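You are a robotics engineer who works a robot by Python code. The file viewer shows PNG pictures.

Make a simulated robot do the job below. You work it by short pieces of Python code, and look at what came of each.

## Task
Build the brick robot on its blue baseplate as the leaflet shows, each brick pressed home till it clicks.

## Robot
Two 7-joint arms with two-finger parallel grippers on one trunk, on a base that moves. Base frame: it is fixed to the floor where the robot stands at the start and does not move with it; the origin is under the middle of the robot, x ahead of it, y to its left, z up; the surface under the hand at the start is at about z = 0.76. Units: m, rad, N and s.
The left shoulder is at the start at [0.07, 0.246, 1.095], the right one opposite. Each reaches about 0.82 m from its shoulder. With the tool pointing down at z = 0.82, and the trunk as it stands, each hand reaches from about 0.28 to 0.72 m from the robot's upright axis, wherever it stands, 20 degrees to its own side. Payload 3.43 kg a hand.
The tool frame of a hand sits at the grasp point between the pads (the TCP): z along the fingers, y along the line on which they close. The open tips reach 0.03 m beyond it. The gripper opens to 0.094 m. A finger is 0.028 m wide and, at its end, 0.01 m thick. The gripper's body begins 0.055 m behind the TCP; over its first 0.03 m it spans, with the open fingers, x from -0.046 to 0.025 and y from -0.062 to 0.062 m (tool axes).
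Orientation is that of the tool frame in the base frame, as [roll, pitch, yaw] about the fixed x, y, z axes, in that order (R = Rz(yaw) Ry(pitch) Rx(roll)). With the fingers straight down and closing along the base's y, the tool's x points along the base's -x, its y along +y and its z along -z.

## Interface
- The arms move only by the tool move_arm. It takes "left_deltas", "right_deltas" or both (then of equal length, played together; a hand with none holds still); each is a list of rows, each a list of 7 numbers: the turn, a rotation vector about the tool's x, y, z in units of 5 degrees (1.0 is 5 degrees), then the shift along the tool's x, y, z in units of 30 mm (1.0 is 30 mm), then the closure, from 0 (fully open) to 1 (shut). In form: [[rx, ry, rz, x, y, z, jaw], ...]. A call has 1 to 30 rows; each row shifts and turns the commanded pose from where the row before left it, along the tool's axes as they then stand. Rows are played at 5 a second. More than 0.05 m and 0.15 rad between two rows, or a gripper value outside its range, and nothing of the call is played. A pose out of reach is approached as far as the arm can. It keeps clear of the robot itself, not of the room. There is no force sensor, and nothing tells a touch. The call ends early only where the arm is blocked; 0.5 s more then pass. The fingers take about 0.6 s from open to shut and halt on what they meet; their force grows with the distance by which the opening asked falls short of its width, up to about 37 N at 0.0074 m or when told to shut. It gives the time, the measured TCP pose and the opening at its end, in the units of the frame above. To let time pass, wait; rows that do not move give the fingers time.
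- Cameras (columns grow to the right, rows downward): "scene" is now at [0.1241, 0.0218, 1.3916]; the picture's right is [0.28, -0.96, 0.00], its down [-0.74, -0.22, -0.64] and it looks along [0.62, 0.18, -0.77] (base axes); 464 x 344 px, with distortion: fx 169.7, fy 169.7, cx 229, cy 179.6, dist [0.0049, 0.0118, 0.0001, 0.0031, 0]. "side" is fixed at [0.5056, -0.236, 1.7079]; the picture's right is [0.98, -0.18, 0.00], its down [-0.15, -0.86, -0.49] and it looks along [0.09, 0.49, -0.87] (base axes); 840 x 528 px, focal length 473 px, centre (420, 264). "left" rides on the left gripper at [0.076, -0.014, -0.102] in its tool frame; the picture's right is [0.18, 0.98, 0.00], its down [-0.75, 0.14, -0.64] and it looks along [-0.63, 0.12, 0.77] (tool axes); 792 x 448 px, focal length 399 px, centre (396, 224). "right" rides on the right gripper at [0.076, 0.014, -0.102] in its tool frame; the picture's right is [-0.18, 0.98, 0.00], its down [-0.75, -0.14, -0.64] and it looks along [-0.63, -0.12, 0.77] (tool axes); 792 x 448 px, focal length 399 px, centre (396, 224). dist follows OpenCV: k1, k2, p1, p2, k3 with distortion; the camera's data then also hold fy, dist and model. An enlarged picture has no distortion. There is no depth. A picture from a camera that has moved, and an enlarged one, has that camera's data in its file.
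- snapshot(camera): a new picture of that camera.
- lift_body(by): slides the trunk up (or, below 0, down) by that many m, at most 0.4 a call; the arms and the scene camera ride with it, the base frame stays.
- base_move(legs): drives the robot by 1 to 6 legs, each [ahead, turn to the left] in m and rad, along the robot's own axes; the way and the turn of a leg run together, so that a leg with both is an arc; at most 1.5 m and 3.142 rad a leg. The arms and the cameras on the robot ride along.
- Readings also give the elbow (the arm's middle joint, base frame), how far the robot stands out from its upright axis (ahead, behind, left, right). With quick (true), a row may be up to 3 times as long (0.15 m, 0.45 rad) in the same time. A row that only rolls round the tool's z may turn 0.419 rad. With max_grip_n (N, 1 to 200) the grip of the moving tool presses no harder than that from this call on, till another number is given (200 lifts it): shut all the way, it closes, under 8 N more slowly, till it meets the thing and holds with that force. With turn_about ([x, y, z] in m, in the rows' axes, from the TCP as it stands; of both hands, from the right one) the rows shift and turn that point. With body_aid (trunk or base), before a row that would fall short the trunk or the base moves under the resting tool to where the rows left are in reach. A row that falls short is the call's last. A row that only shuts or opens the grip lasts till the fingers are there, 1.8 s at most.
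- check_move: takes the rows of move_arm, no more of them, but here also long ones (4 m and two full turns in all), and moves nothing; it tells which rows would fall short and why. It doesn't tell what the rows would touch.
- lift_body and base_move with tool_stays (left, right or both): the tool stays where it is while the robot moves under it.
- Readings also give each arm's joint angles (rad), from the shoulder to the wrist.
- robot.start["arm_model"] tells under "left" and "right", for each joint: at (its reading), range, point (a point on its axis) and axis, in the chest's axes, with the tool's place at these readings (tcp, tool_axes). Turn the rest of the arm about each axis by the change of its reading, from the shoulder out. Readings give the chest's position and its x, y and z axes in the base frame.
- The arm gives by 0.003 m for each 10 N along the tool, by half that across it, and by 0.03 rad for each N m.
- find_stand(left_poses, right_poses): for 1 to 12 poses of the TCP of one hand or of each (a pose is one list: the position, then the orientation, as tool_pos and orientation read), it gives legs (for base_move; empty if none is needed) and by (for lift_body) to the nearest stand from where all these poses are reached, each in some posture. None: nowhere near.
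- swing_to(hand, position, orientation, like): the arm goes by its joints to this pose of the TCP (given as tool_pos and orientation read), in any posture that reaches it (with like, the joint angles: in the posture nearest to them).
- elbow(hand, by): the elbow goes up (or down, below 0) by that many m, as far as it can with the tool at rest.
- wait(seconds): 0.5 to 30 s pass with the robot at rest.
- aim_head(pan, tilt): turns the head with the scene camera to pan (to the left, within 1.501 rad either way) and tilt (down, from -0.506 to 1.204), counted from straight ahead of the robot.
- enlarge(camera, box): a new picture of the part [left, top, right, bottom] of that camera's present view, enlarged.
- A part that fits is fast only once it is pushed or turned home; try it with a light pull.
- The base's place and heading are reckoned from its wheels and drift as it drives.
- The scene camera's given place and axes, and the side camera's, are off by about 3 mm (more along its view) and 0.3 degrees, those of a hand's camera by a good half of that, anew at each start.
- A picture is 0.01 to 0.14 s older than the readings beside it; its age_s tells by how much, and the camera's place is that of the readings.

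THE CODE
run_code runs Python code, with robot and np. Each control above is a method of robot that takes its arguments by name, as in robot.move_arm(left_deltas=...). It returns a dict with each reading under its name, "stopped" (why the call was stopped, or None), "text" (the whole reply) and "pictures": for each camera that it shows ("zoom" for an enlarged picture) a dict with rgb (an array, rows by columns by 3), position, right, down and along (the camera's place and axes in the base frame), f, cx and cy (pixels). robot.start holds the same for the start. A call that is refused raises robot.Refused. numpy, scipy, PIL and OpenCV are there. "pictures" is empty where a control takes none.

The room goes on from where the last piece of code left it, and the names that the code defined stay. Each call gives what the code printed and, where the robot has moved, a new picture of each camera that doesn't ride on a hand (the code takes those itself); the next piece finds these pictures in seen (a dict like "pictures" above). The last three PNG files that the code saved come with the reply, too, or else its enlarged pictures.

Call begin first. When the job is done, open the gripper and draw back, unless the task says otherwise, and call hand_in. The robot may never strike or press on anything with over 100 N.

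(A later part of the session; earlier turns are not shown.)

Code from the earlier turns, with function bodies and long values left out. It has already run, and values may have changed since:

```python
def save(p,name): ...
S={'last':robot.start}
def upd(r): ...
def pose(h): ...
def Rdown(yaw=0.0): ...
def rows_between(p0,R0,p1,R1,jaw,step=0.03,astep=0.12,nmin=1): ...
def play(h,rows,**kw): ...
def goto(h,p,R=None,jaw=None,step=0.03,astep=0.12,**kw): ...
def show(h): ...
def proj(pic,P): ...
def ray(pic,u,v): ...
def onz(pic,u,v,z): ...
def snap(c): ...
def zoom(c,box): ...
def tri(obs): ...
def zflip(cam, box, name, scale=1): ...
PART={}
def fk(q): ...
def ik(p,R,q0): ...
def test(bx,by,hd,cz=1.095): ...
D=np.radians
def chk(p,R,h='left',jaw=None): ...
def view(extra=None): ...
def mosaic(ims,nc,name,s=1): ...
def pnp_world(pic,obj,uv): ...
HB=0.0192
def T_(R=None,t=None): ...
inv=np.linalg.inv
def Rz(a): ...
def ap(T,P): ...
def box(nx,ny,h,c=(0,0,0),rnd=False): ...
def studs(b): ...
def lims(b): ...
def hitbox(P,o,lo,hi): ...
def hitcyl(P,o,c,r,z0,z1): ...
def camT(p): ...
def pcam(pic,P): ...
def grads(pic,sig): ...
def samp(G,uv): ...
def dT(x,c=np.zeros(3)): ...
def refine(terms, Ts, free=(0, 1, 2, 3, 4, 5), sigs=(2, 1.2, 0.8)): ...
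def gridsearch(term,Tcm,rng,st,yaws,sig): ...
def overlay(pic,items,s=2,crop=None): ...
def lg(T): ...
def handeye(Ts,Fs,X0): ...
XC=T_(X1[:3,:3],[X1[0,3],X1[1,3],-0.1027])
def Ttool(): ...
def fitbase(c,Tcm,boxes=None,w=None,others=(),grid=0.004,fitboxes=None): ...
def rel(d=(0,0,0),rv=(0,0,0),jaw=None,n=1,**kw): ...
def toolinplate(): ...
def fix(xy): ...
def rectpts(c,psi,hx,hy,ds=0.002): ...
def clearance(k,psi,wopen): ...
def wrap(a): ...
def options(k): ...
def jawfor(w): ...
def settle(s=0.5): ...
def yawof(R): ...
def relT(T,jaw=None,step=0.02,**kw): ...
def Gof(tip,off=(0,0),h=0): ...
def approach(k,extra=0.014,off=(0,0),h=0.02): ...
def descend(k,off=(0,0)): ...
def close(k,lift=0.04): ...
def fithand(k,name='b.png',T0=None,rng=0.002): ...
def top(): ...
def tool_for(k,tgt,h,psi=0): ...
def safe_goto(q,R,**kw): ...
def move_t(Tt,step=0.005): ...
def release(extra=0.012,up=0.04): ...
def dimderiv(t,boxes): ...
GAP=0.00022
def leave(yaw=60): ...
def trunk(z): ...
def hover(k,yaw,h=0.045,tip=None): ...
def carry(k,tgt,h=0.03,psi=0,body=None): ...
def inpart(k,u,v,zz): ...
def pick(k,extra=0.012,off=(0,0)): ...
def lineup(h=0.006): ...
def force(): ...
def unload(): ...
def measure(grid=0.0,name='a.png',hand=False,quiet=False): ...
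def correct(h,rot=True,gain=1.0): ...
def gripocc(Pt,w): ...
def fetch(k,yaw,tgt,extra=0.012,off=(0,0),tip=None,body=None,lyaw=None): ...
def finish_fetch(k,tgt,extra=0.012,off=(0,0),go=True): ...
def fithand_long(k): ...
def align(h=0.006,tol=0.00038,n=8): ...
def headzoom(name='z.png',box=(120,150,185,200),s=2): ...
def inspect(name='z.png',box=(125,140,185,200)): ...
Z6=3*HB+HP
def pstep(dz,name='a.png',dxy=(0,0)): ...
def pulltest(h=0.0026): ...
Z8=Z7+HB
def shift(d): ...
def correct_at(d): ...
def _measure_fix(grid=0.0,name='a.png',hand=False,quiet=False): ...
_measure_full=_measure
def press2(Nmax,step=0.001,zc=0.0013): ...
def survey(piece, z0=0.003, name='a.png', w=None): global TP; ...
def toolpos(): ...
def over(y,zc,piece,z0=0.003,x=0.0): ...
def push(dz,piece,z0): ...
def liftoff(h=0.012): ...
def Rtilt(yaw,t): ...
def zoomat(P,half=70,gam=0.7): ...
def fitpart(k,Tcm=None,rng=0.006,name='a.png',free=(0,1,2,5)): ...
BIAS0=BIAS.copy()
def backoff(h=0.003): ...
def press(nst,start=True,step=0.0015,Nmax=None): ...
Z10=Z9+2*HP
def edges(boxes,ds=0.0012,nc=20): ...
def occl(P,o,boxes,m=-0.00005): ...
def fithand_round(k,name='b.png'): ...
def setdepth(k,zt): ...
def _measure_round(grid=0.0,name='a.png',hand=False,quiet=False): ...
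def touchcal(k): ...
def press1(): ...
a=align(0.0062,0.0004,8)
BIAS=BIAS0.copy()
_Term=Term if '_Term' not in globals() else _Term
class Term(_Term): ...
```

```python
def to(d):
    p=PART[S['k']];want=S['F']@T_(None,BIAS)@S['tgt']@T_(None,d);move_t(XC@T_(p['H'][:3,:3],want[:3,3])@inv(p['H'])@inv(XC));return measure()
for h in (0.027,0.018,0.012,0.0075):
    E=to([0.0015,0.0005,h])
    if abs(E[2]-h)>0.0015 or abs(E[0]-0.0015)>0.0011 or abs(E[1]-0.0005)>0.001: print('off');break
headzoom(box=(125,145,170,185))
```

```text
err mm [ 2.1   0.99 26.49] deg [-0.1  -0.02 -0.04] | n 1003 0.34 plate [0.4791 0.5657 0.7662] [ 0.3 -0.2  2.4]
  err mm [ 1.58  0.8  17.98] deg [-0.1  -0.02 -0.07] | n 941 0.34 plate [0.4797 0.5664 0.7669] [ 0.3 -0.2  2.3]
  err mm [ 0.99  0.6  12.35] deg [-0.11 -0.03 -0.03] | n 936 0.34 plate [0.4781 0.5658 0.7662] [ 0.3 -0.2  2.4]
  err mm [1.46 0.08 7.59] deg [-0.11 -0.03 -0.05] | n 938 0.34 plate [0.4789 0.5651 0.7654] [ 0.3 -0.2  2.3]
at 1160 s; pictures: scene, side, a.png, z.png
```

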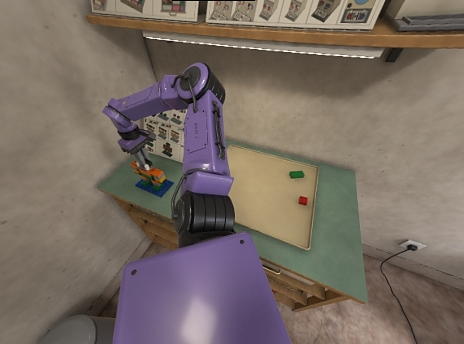

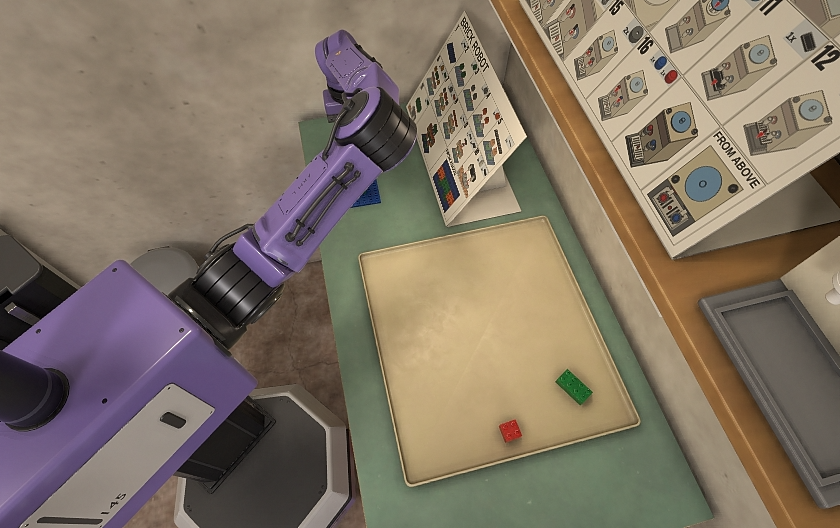

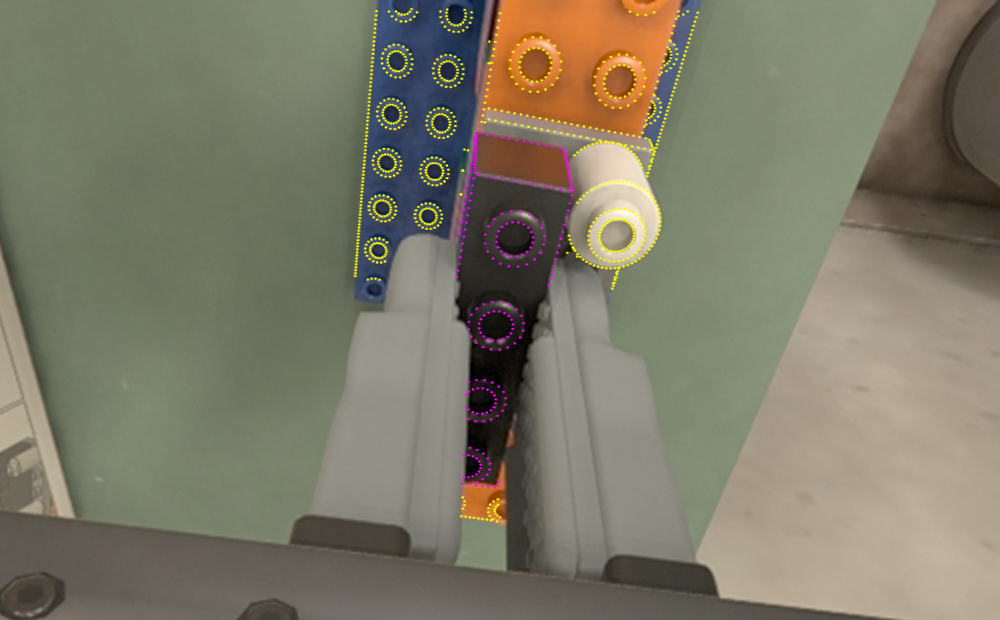

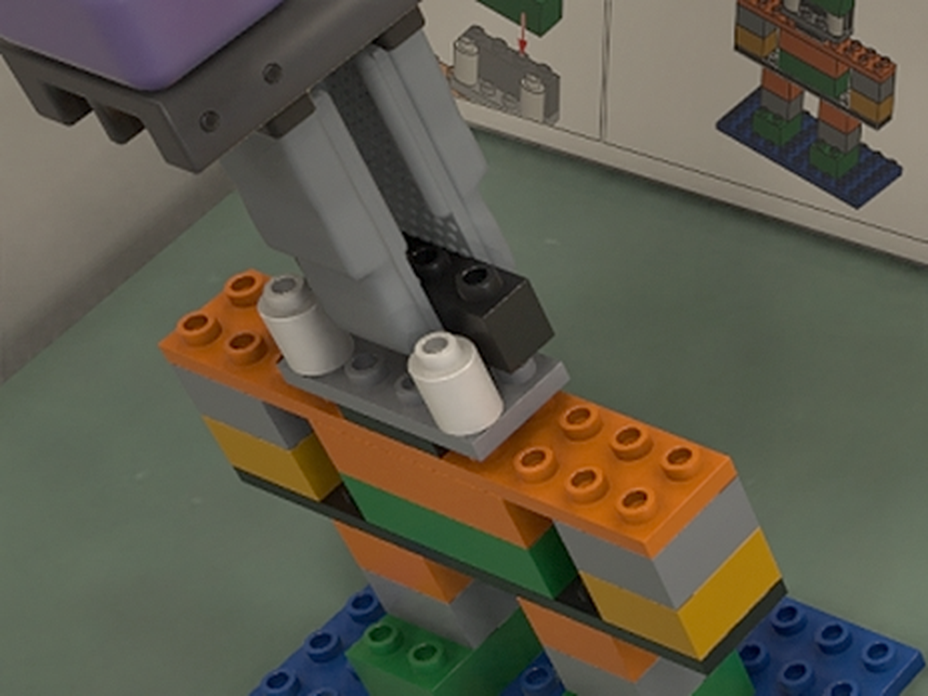

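```python
for i in range(8):
    E=S['E']
    if abs(E[0])<0.00035 and abs(E[1])<0.0004 and E[2]<0.0075: break
    g=0.85;to([E[0]*(1-g),E[1]*(1-g),0.0064])
if np.abs(S['E'][:2]).max()<0.0005: ok=press(4,Nmax=24)
```

```text
err mm [ 0.57 -0.3   6.42] deg [-0.11 -0.03 -0.03] | n 926 0.35 plate [0.4792 0.5668 0.7651] [ 0.3 -0.2  2.2]
  err mm [ 0.59 -0.29  6.42] deg [-0.11 -0.03 -0.03] | n 925 0.35 plate [0.4793 0.5668 0.7651] [ 0.3 -0.2  2.2]
  err mm [-0.49  0.24  6.24] deg [-0.12 -0.04 -0.02] | n 925 0.34 plate [0.478  0.5655 0.7654] [ 0.3 -0.1  2.3]
  err mm [-0.49  0.23  6.22] deg [-0.12 -0.04 -0.02] | n 926 0.34 plate [0.478  0.5655 0.7654] [ 0.3 -0.1  2.3]
  err mm [-0.5   0.24  6.2 ] deg [-0.12 -0.04 -0.02] | n 926 0.35 plate [0.478  0.5655 0.7654] [ 0.3 -0.1  2.3]
  err mm [ 0.76 -0.09  6.8 ] deg [-0.11 -0.04 -0.05] | n 926 0.35 plate [0.4807 0.5664 0.7649] [ 0.3 -0.1  2.3]
  err mm [ 0.01 -0.46  6.62] deg [-0.11 -0.04 -0.04] | n 925 0.35 plate [0.4787 0.5653 0.7653] [ 0.3 -0.1  2.3]
  err mm [ 0.3  -0.33  6.39] deg [-0.11 -0.03 -0.03] | n 926 0.35 plate [0.4787 0.5653 0.7653] [ 0.3 -0.2  2.2]
  cmd 4.9 err [0.11 0.17 4.53] [-0.  -0.4 -0. ] slip [ 0.1 -0.   0.1] ~N -2 z 0.929 tilt [ 0.3 -0.2] 
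  cmd 3.4 err [-0.05  0.24  3.75] [ 0.  -0.5  0.1] slip [ 0.1 -0.   0.1] ~N 1 z 0.9287 tilt [ 0.2 -0.1] 
  cmd 1.9 err [-0.07  0.22  3.48] [ 0.1 -0.5  0.2] slip [ 0.1 -0.   0.1] ~N 5 z 0.9284 tilt [ 0.2 -0.2] 
  cmd 0.4 err [-0.03  0.18  3.39] [ 0.1 -0.6  0.1] slip [ 0.1 -0.1  0.2] ~N 9 z 0.9283 tilt [ 0.1 -0.2] 
  cmd -1.1 err [-0.02  0.02  3.53] [ 0.2 -0.6  0.2] slip [ 0.2 -0.2  0.4] ~N 14 z 0.9284 tilt [ 0.1 -0.2] 
  cmd -2.6 err [-0.05  0.18  3.1 ] [ 0.2 -0.6  0.1] slip [ 0.1 -0.1  0.2] ~N 19 z 0.9283 tilt [ 0.1 -0.1] 
  cmd -4.1 err [ 0.02 -0.24  1.79] [ 0.4 -0.5  0.1] slip [ 0.2 -0.5  0.9] ~N 17 z 0.927 tilt [ 0.1 -0.2] 
  cmd -5.6 err [ 0.04 -0.15  1.41] [ 0.5 -0.6  0. ] slip [ 0.2 -0.4  0.8] ~N 21 z 0.9266 tilt [ 0.1 -0.1] 
CLICK
  cmd -6.6 err [ 0.04 -0.07  0.92] [ 0.8 -0.7  0. ] slip [ 0.2 -0.3  0.8] ~N 22 z 0.9235 tilt [ 0.2 -0.2] 
  cmd -7.6 err [ 0.03 -0.08  0.86] [ 0.7 -0.7  0. ] slip [ 0.2 -0.3  0.8] ~N 26 z 0.9235 tilt [ 0.2 -0.2] 
home at 0.86 after 2.62
at 1177 s; pictures: scene, side, a.png
```

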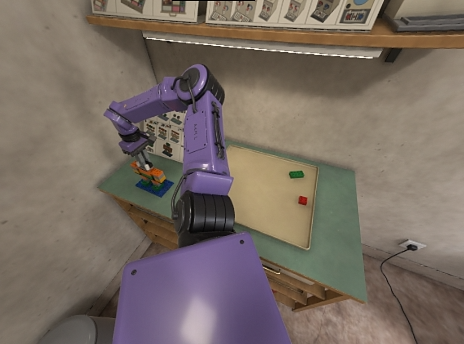

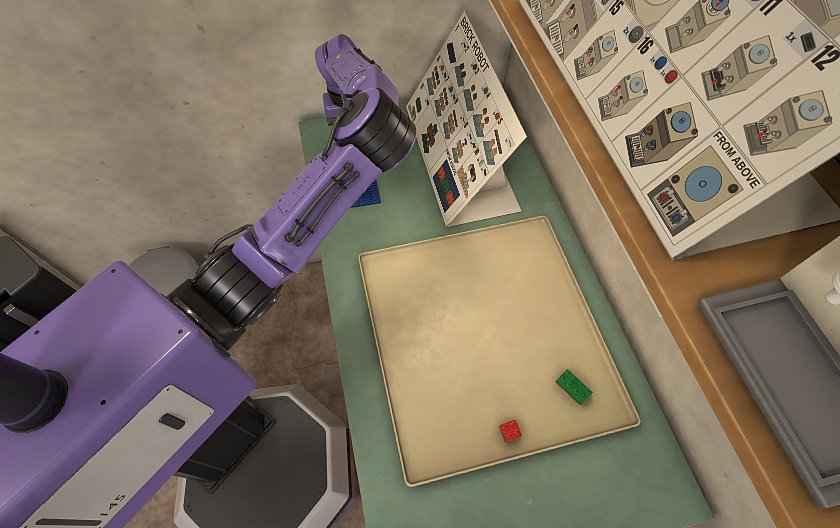

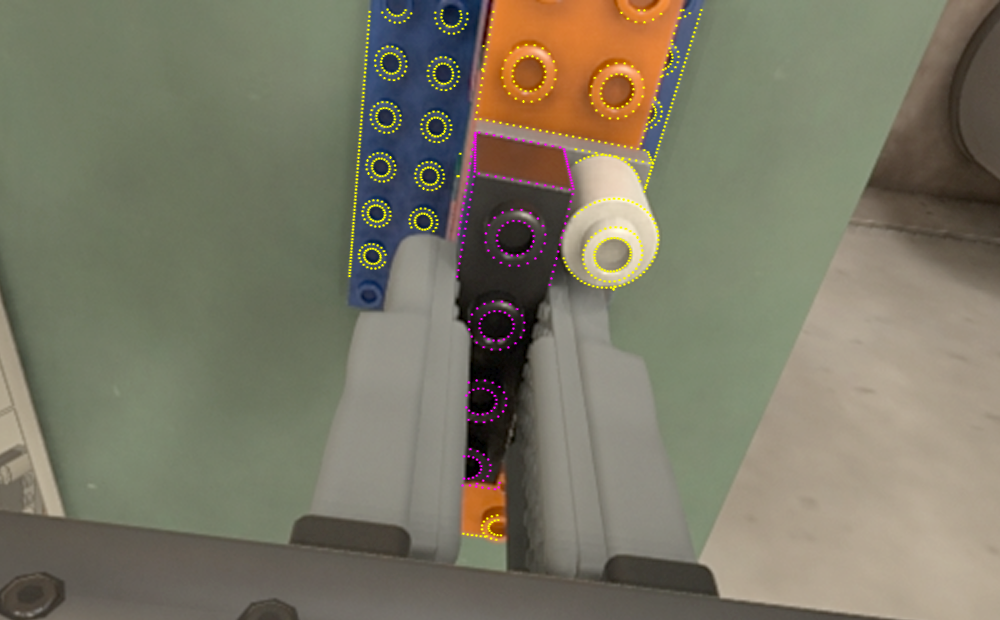

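```python
unload();release(extra=0.006,up=0.045)
safe_goto([0.48,0.47,0.985],Rdown(D(92)),jaw=0)
safe_goto([0.485,0.475,0.935],Rtilt(92,22));settle();settle();show('left')
mosaic([zoomat([0,-0.032,Z10+0.003],66),view()['rgb'][::-1,::-1]],1,'a.png',1.3)
```

```text
left [0.4879 0.5661 0.9693] [-3.136 -0.004 -1.533] 0.0223 [2.681, 0.916, -2.189, 1.56, 1.391, -1.491, 0.276] t 1181.4
left [0.4842 0.4744 0.9355] [ 3.14   0.389 -1.534] 0.0937 [2.257, 0.529, -1.772, 2.208, 1.55, -0.85, -0.15] t 1185.2
at 1185 s; pictures: scene, side, a.png
```

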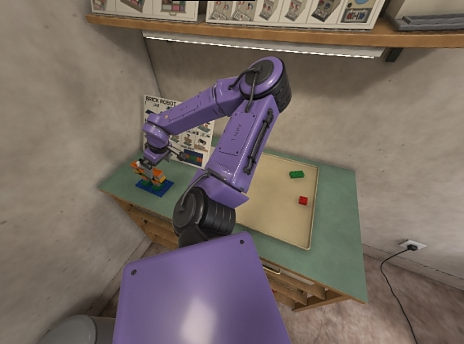

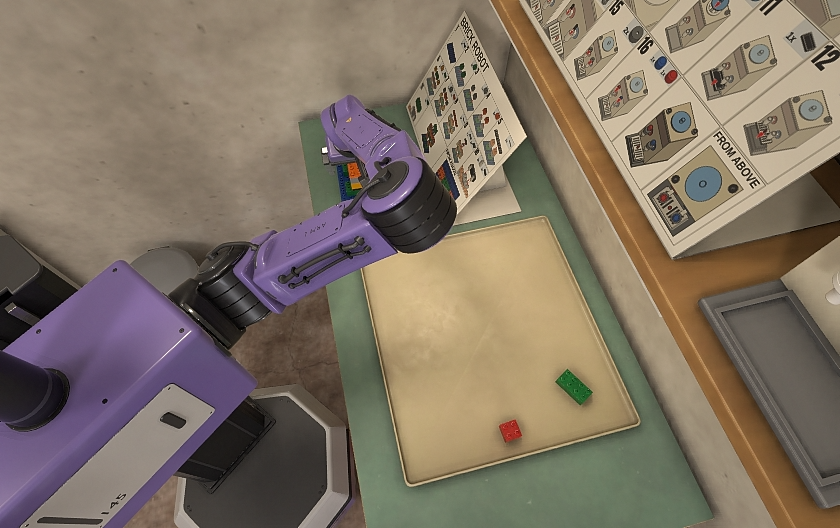

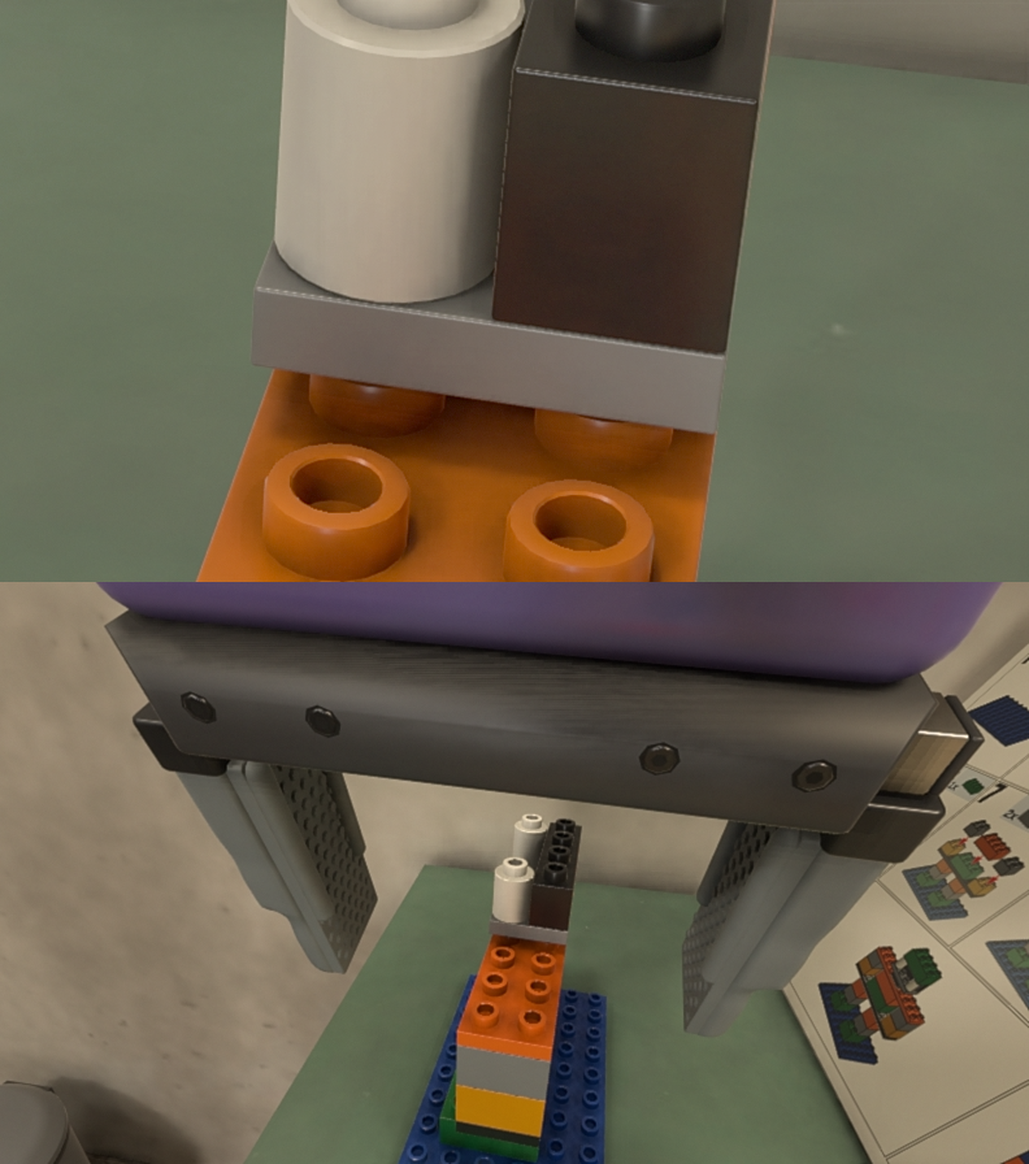

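```python
Z11=Z10+HB
safe_goto([0.49,0.44,0.98],Rdown(D(92)))
fetch('gr24B',-57,(0,0,Z11),body=1.05,lyaw=30)
```

```text
trunk [0.082, 0.0002, 1.0541] None
left [ 0.8513 -0.0209  0.846 ] [3.139 0.005 2.156] 0.0748 [1.976, 0.108, -0.895, 1.141, 1.241, -1.377, -0.731] t 1197.5
fit gr24B 537 0.38 world [ 0.8554 -0.03    0.7639] -146.5 in tool [-9.5 -1.8 82.2]
fit gr24B 538 0.35 world [ 0.8539 -0.0301  0.7651] -146.5 in tool [-0.3  0.2 57.1]
fit gr24B 530 0.34 world [ 0.8539 -0.0302  0.7646] -146.6 in tool [ 0.3 -0.3 36.8]
left [ 0.8545 -0.0305  0.8012] [-3.139 -0.005  2.156] 0.0302 [1.873, 0.148, -0.843, 1.051, 1.232, -1.332, -0.709] t 1202.0
left [ 0.8558 -0.031   0.8408] [-3.139 -0.005  2.156] 0.0302 [1.948, 0.129, -0.878, 1.07, 1.23, -1.407, -0.677] t 1203.9
hand gr24B 458 0.37 pos mm [ 0.06  0.25 36.77] rot deg [-0.12 -0.45  0.11]
trunk [0.0811, -0.0011, 1.0969] None
left [0.4792 0.5654 0.9737] [ 3.137 -0.01  -1.532] 0.0302 [2.662, 0.923, -2.208, 1.567, 1.415, -1.525, 0.267] t 1215.2
  err mm [-1.33  0.12 30.7 ] deg [-0.15  0.45 -0.09] | n 907 0.35 plate [0.4802 0.5648 0.7654] [ 0.  -0.1  2.2]
  err mm [ 0.19  0.11 11.8 ] deg [-0.32 -0.23 -0.09] | n 830 0.35 plate [0.4791 0.5657 0.7665] [ 0.  -0.2  2.3]
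  err mm [0.39 0.2  6.03] deg [-0.32 -0.23 -0.09] | n 791 0.36 plate [0.4811 0.5654 0.7668] [ 0.  -0.2  2.3]
aligned True
at 1218 s; pictures: scene, side, p.png, a.png
```

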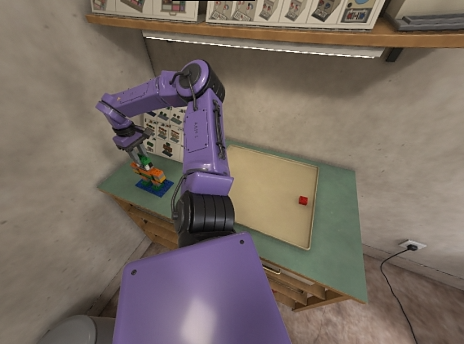

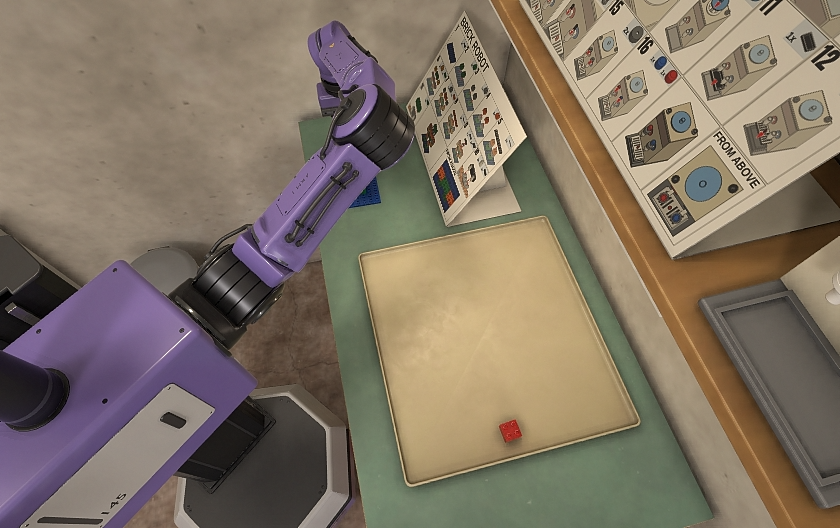

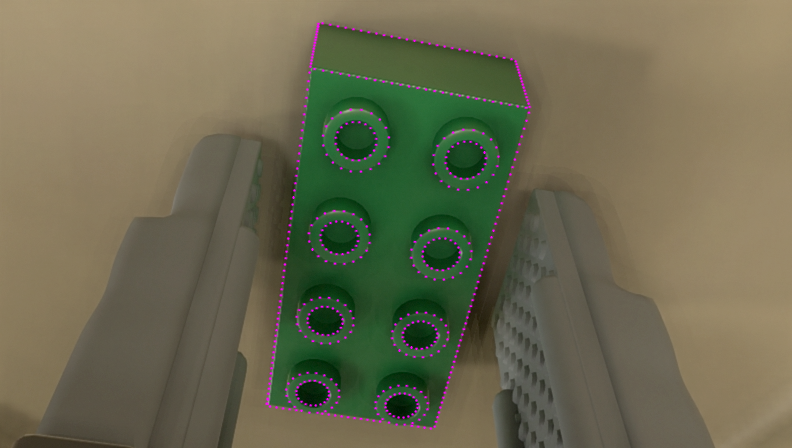

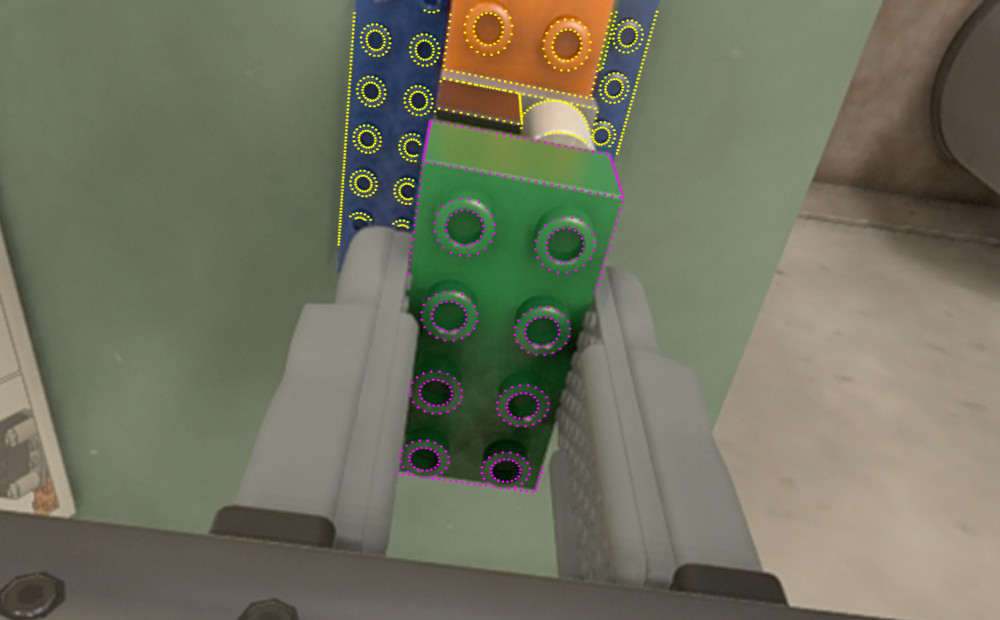

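```python
BIAS=BIAS0+[-0.0002,0,0];measure();print(align(0.006,0.0004,8))
if np.abs(S['E'][:2]).max()<0.0005: ok=press(6,Nmax=38)
```

```text
err mm [0.6  0.19 6.02] deg [-0.31 -0.22 -0.09] | n 788 0.36 plate [0.4811 0.5654 0.7668] [ 0.  -0.2  2.3]
  err mm [-0.25 -0.18  5.91] deg [-0.32 -0.23 -0.09] | n 801 0.36 plate [0.4799 0.5658 0.7669] [ 0.  -0.2  2.3]
True
  cmd 4.4 err [-0.05 -0.4   4.97] [-0.3 -0.6  0.1] slip [ 0.1 -0.3  0.3] ~N 1 z 0.9494 tilt [ 0.  -0.2] 
  cmd 2.9 err [-0.66 -0.56  4.15] [-0.2 -0.6  0.1] slip [ 0.  -0.2  0.3] ~N 3 z 0.9476 tilt [ 0. -0.] 
  cmd 1.4 err [-0.66 -0.55  4.07] [-0.1 -0.6  0. ] slip [ 0.  -0.2  0.2] ~N 8 z 0.9475 tilt [ 0.1 -0.1] 
  cmd -0.1 err [-0.62 -0.55  4.03] [ 0.  -0.7 -0. ] slip [ 0.1 -0.2  0.2] ~N 13 z 0.9474 tilt [ 0.1 -0. ] 
  cmd -1.6 err [-0.62 -0.56  4.06] [ 0.1 -0.8 -0. ] slip [ 0.1 -0.2  0.3] ~N 18 z 0.9474 tilt [0.1 0. ] 
  cmd -3.1 err [-0.65 -0.55  3.99] [ 0.1 -0.9 -0. ] slip [ 0.1 -0.2  0.2] ~N 23 z 0.9474 tilt [ 0.  -0.1] 
  cmd -4.6 err [-0.65 -0.52  3.86] [ 0.1 -0.9 -0. ] slip [ 0.1 -0.2  0.3] ~N 27 z 0.9473 tilt [ 0.  -0.2] 
  cmd -6.1 err [-0.62 -0.54  3.96] [ 0.1 -0.9 -0.1] slip [ 0.1 -0.2  0.3] ~N 33 z 0.9473 tilt [ 0.  -0.2] 
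  cmd -7.6 err [-0.64 -0.54  3.92] [ 0.1 -1.  -0.1] slip [ 0.1 -0.2  0.3] ~N 37 z 0.9473 tilt [ 0.1 -0.2] 
  cmd -9.1 err [-0.63 -0.55  3.95] [ 0.1 -1.  -0.1] slip [ 0.1 -0.2  0.3] ~N 43 z 0.9473 tilt [ 0.2 -0.2] 
no click
at 1229 s; pictures: scene, side, a.png
```

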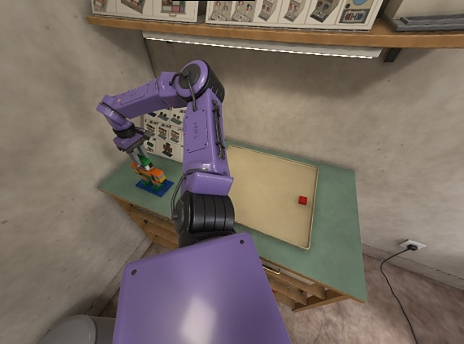

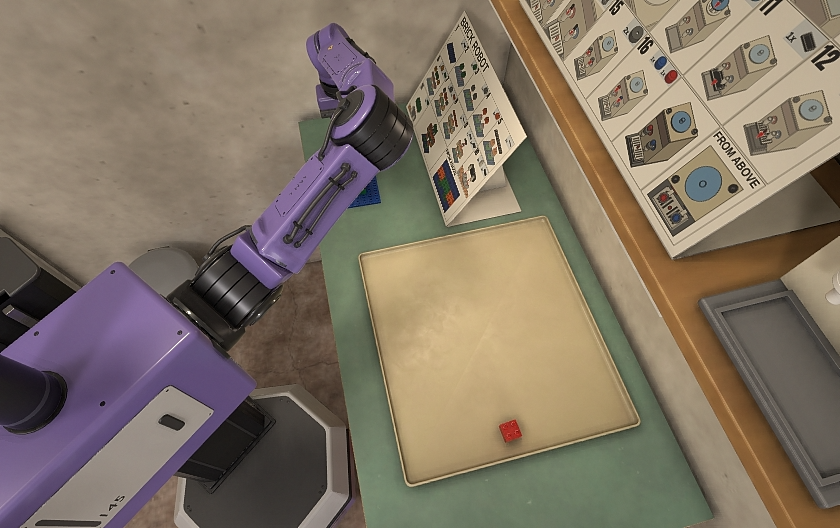

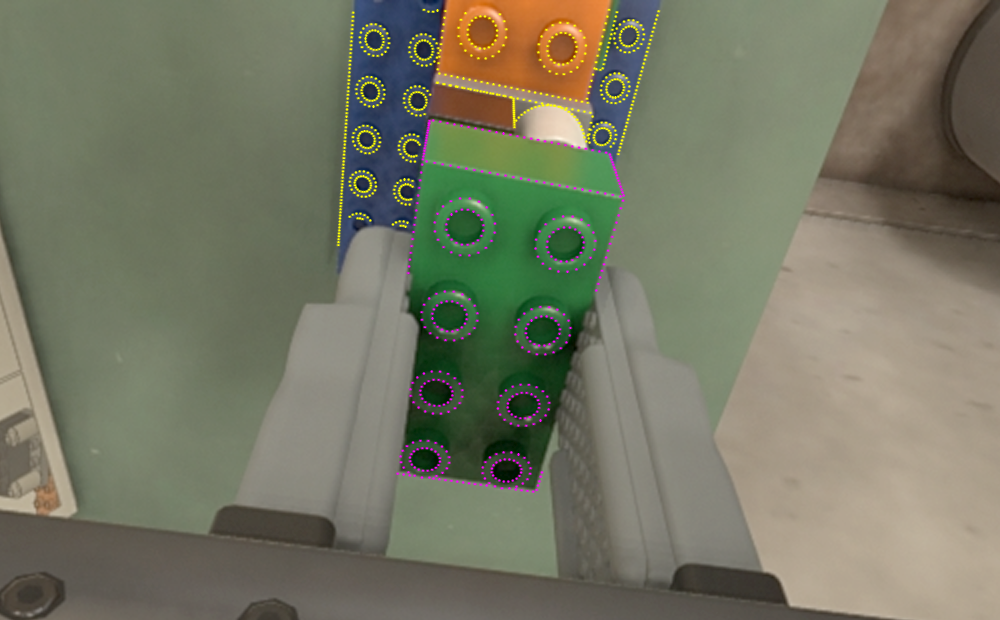

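```python
backoff(0.0025);PART['gr24B']['H']=S['Hm'].copy();BIAS=BIAS0+[0,0.0001,-0.0002];measure()
print(align(0.0053,0.00035,10))
S['cmd']=S['E'][2]
for i in range(4):
    E=pstep(0.001)
    if force()>3.5: break
```

```text
err mm [-0.44 -0.56  5.1 ] deg [-0.31 -0.54  0.05] | n 790 0.36 plate [0.4795 0.5656 0.766 ] [ 0.  -0.1  2.3]
  err mm [-0.63 -0.67  5.32] deg [-0.31 -0.54  0.05] | n 786 0.36 plate [0.4795 0.5656 0.766 ] [ 0.  -0.2  2.3]
  err mm [-0.04  0.81  5.14] deg [ 0.15 -0.35  0.07] | n 807 0.35 plate [0.4802 0.5658 0.7662] [-0.  -0.2  2.3]
  err mm [-0.4  -0.53  6.04] deg [ 0.14 -0.33  0.05] | n 806 0.36 plate [0.4792 0.5646 0.7655] [-0.  -0.1  2.3]
  err mm [ 0.67 -0.04  4.96] deg [ 0.14 -0.34  0.05] | n 807 0.36 plate [0.4782 0.5644 0.7663] [-0.  -0.2  2.3]
  err mm [-0.19 -0.41  5.69] deg [ 0.13 -0.34  0.07] | n 807 0.36 plate [0.4796 0.5657 0.7671] [-0.  -0.2  2.3]
  err mm [-0.15 -0.43  5.79] deg [ 0.14 -0.35  0.07] | n 806 0.36 plate [0.4795 0.5657 0.767 ] [-0.  -0.2  2.3]
  err mm [-0.44  0.58  4.53] deg [ 0.14 -0.35  0.07] | n 807 0.36 plate [0.4796 0.5652 0.7659] [-0.  -0.2  2.3]
  err mm [ 0.05 -0.28  5.29] deg [ 0.13 -0.34  0.08] | n 806 0.36 plate [0.4799 0.5645 0.7674] [-0.  -0.1  2.3]
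True
  cmd 4.3 err [ 0.22 -0.25  4.23] [ 0.1 -0.4  0.1] slip [ 0.  0. -0.] ~N -0 z 0.9475 tilt [-0.  -0.2] 
  cmd 3.3 err [ 0.02 -0.23  3.67] [ 0.1 -0.3  0. ] slip [ 0. -0.  0.] ~N 1 z 0.9472 tilt [-0.  -0.2] 
  cmd 2.3 err [-0.02 -0.24  3.4 ] [ 0.2 -0.4  0. ] slip [ 0. -0.  0.] ~N 4 z 0.947 tilt [ 0.  -0.2]
at 1242 s; pictures: scene, side, a.png
```

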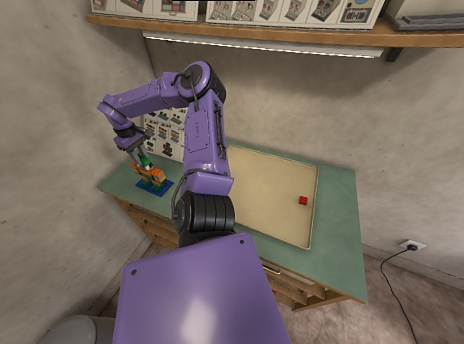

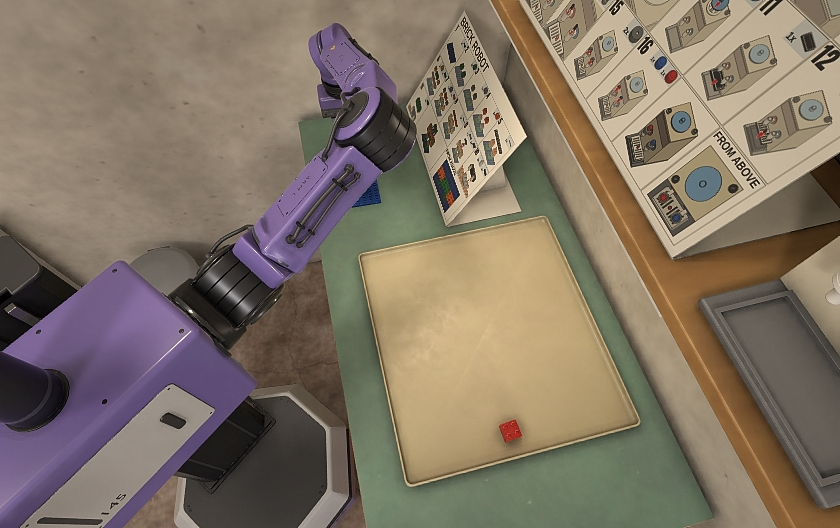

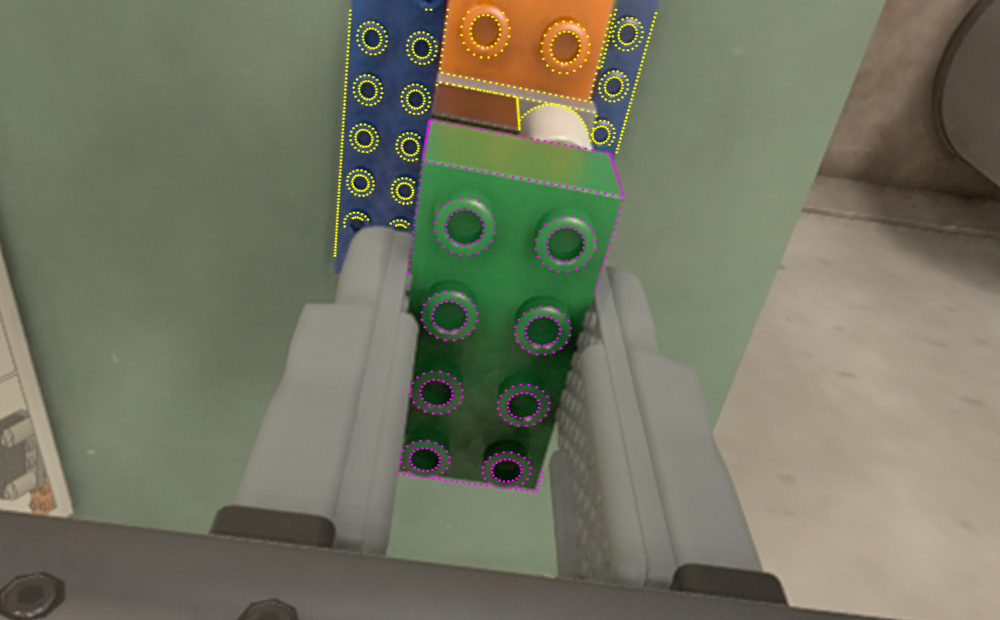

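```python
ok=press(6,start=False,Nmax=40)
if ok: ok=pulltest(0.003)
```

```text
cmd 0.8 err [ 0.01 -0.23  3.44] [ 0.2 -0.2  0. ] slip [ 0. -0. -0.] ~N 9 z 0.9468 tilt [ 0.  -0.1] 
  cmd -0.7 err [-0.02 -0.23  3.33] [ 0.2 -0.1  0. ] slip [ 0. -0.  0.] ~N 13 z 0.9467 tilt [ 0.1 -0.1] 
  cmd -2.2 err [-0.01 -0.23  3.11] [ 0.3 -0.2 -0. ] slip [ 0. -0.  0.] ~N 18 z 0.9478 tilt [-0.  -0.2] 
  cmd -3.7 err [-0.02 -0.25  3.01] [ 0.3 -0.2  0. ] slip [ 0. -0.  0.] ~N 22 z 0.9476 tilt [ 0.1 -0.1] 
  cmd -5.2 err [-0.02 -0.24  0.39] [ 0.3 -0.2 -0. ] slip [ 0. -0.  0.] ~N 19 z 0.9437 tilt [ 0.1 -0.1] 
CLICK
  cmd -6.2 err [-0.03 -0.24  0.34] [ 0.3 -0.2 -0. ] slip [ 0. -0.  0.] ~N 22 z 0.9436 tilt [ 0.1 -0.1] 
  cmd -7.2 err [-0.05 -0.2   0.24] [ 0.3 -0.3 -0. ] slip [ 0.  0. -0.] ~N 25 z 0.9436 tilt [ 0.1 -0.1] 
  cmd -8.2 err [-0.02 -0.24  0.26] [ 0.3 -0.3 -0. ] slip [ 0. -0.  0.] ~N 28 z 0.9436 tilt [ 0.1 -0. ] 
  cmd -9.2 err [-0.   -0.23  0.18] [ 0.3 -0.4 -0. ] slip [ 0. -0. -0.] ~N 31 z 0.9435 tilt [ 0.3 -0.1] 
  cmd -10.2 err [-0.02 -0.27  0.15] [ 0.2 -0.4 -0. ] slip [ 0. -0.  0.] ~N 34 z 0.9434 tilt [ 0.3 -0.1] 
home at 0.15 after 3.29
  cmd 2.6 err [-0.01 -0.25  0.36] [ 0.1 -0.2 -0. ] slip [ 0. -0.  0.] ~N -8 z 0.9456 tilt [-0.1  0.1] 
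pull: hand rose 2.2, brick against structure 0.20 FAST
  cmd -0.4 err [-0.01 -0.23  0.26] [ 0.1 -0.1 -0. ] slip [ 0. -0.  0.] ~N 2 z 0.9442 tilt [-0.  -0.1]
at 1256 s; pictures: scene, side, a.png
```

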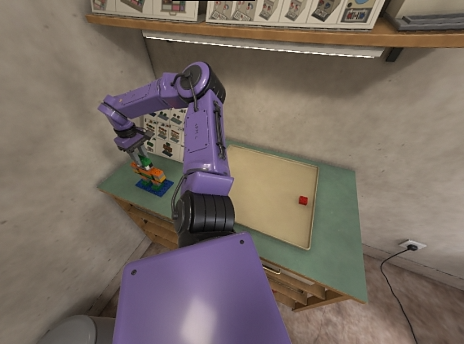

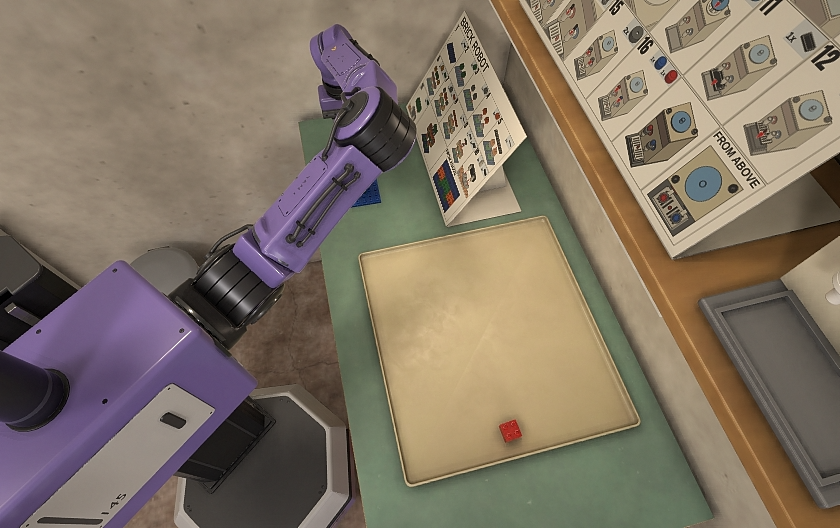

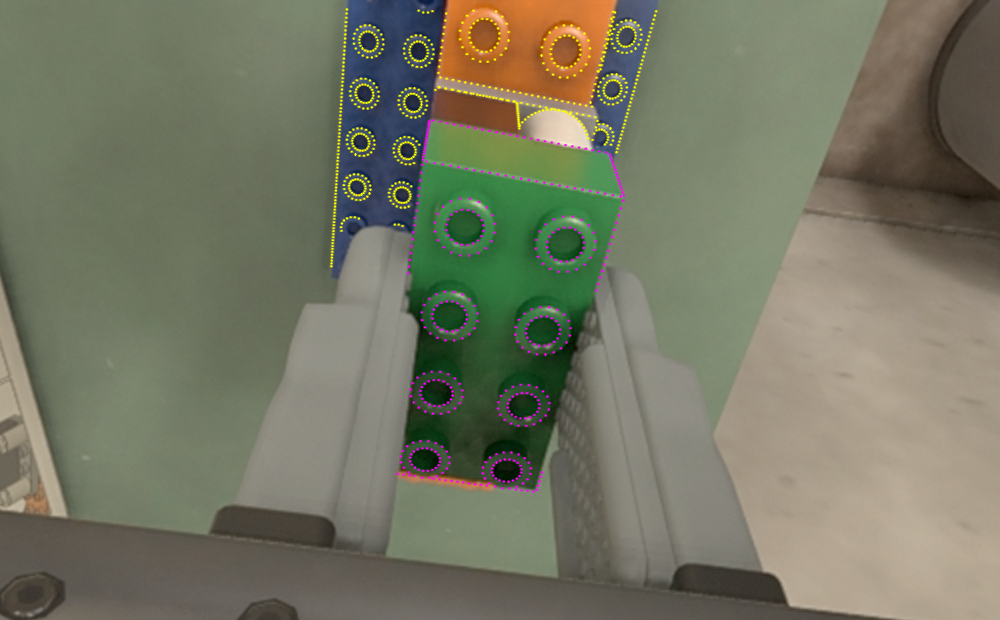

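```python
release(up=0.045)
safe_goto([0.47,0.47,1.0],Rdown(D(85)),jaw=0)
safe_goto([0.40,0.50,0.99],Rdown(D(10)))
safe_goto([0.39,0.565,0.925],Rtilt(2,22));settle();settle();show('left')
ims=[zoomat([-0.016,0.016,Z10+0.008],66),zoomat([-0.016,-0.016,Z10+0.008],66),view()['rgb'][::-1,::-1]]
safe_goto([0.385,0.565,0.85],Rtilt(2,22));settle();settle();show('left')
ims+=[view()['rgb'][::-1,::-1],zoomat([-0.024,0.032,0.025],90),zoomat([-0.024,-0.032,0.025],90)]
mosaic(ims,2,'a.png',1)
```

```text
left [0.4816 0.5666 0.988 ] [ 3.141 -0.007 -1.531] 0.0442 [2.658, 0.906, -2.227, 1.557, 1.422, -1.562, 0.291] t 1259.1
left [0.389  0.5656 0.9225] [-3.133  0.38  -3.104] 0.0942 [2.21, 1.377, -2.121, 1.754, 2.498, -2.154, -1.548] t 1267.0
left [0.3858 0.5637 0.8507] [ 3.139  0.386 -3.108] 0.0942 [2.217, 1.426, -1.95, 1.742, 2.421, -1.908, -1.754] t 1269.7
at 1270 s; pictures: scene, side, a.png
```

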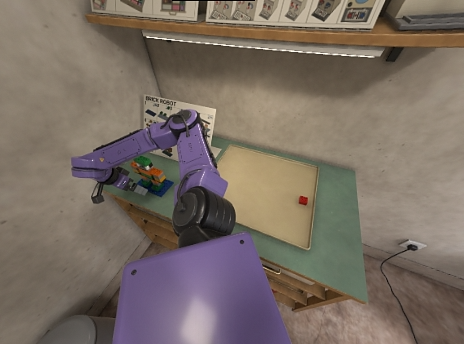

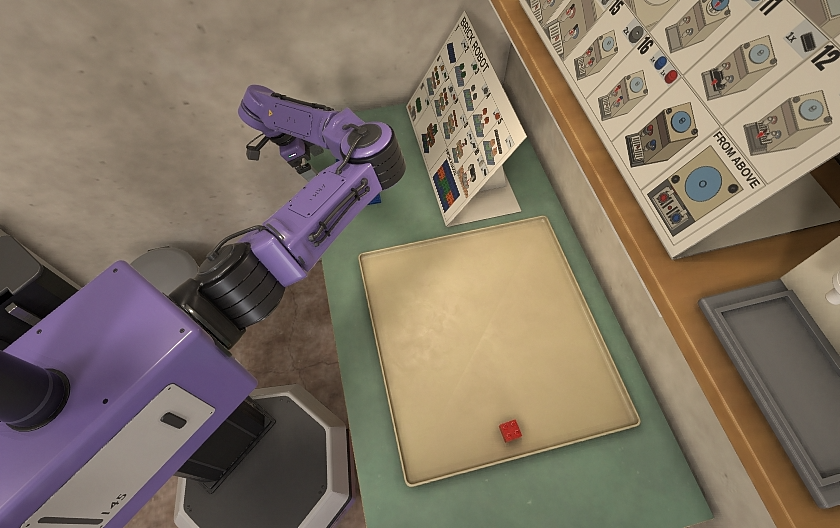

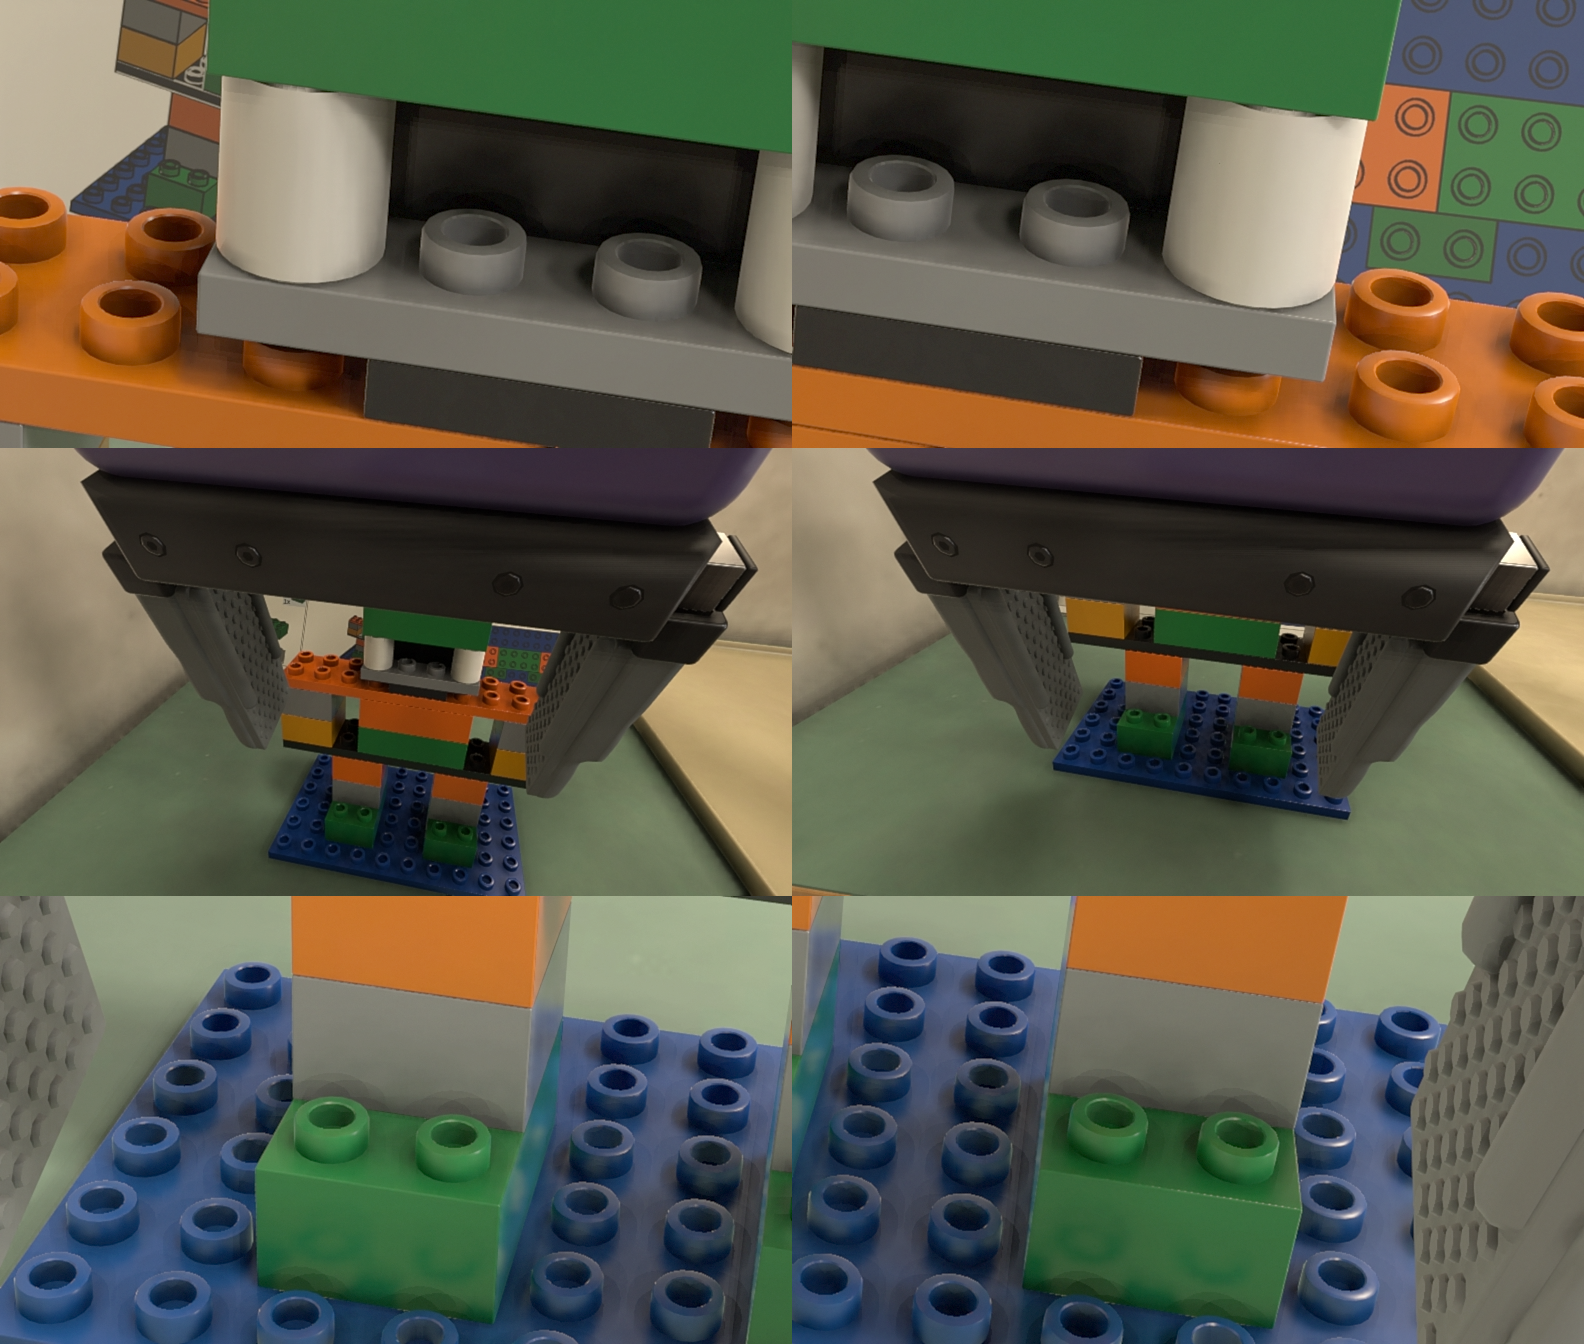

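```python
safe_goto([0.38,0.565,0.875],Rtilt(2,22));settle();settle()
ims=[zoomat([-0.016,0.048,Z6+0.002],80),zoomat([-0.016,-0.040,Z6+0.002],80)]
safe_goto([0.385,0.55,0.99],Rtilt(2,10))
safe_goto([0.42,0.47,1.0],Rdown(D(30)))
safe_goto([0.485,0.44,0.98],Rdown(D(92)))
safe_goto([0.485,0.465,0.95],Rtilt(92,22));settle();settle()
ims+=[zoomat([0,-0.032,Z11-0.004],66),view()['rgb'][::-1,::-1]]
mosaic(ims,2,'a.png',1)
```

```text
at 1280 s; pictures: scene, side, a.png
```

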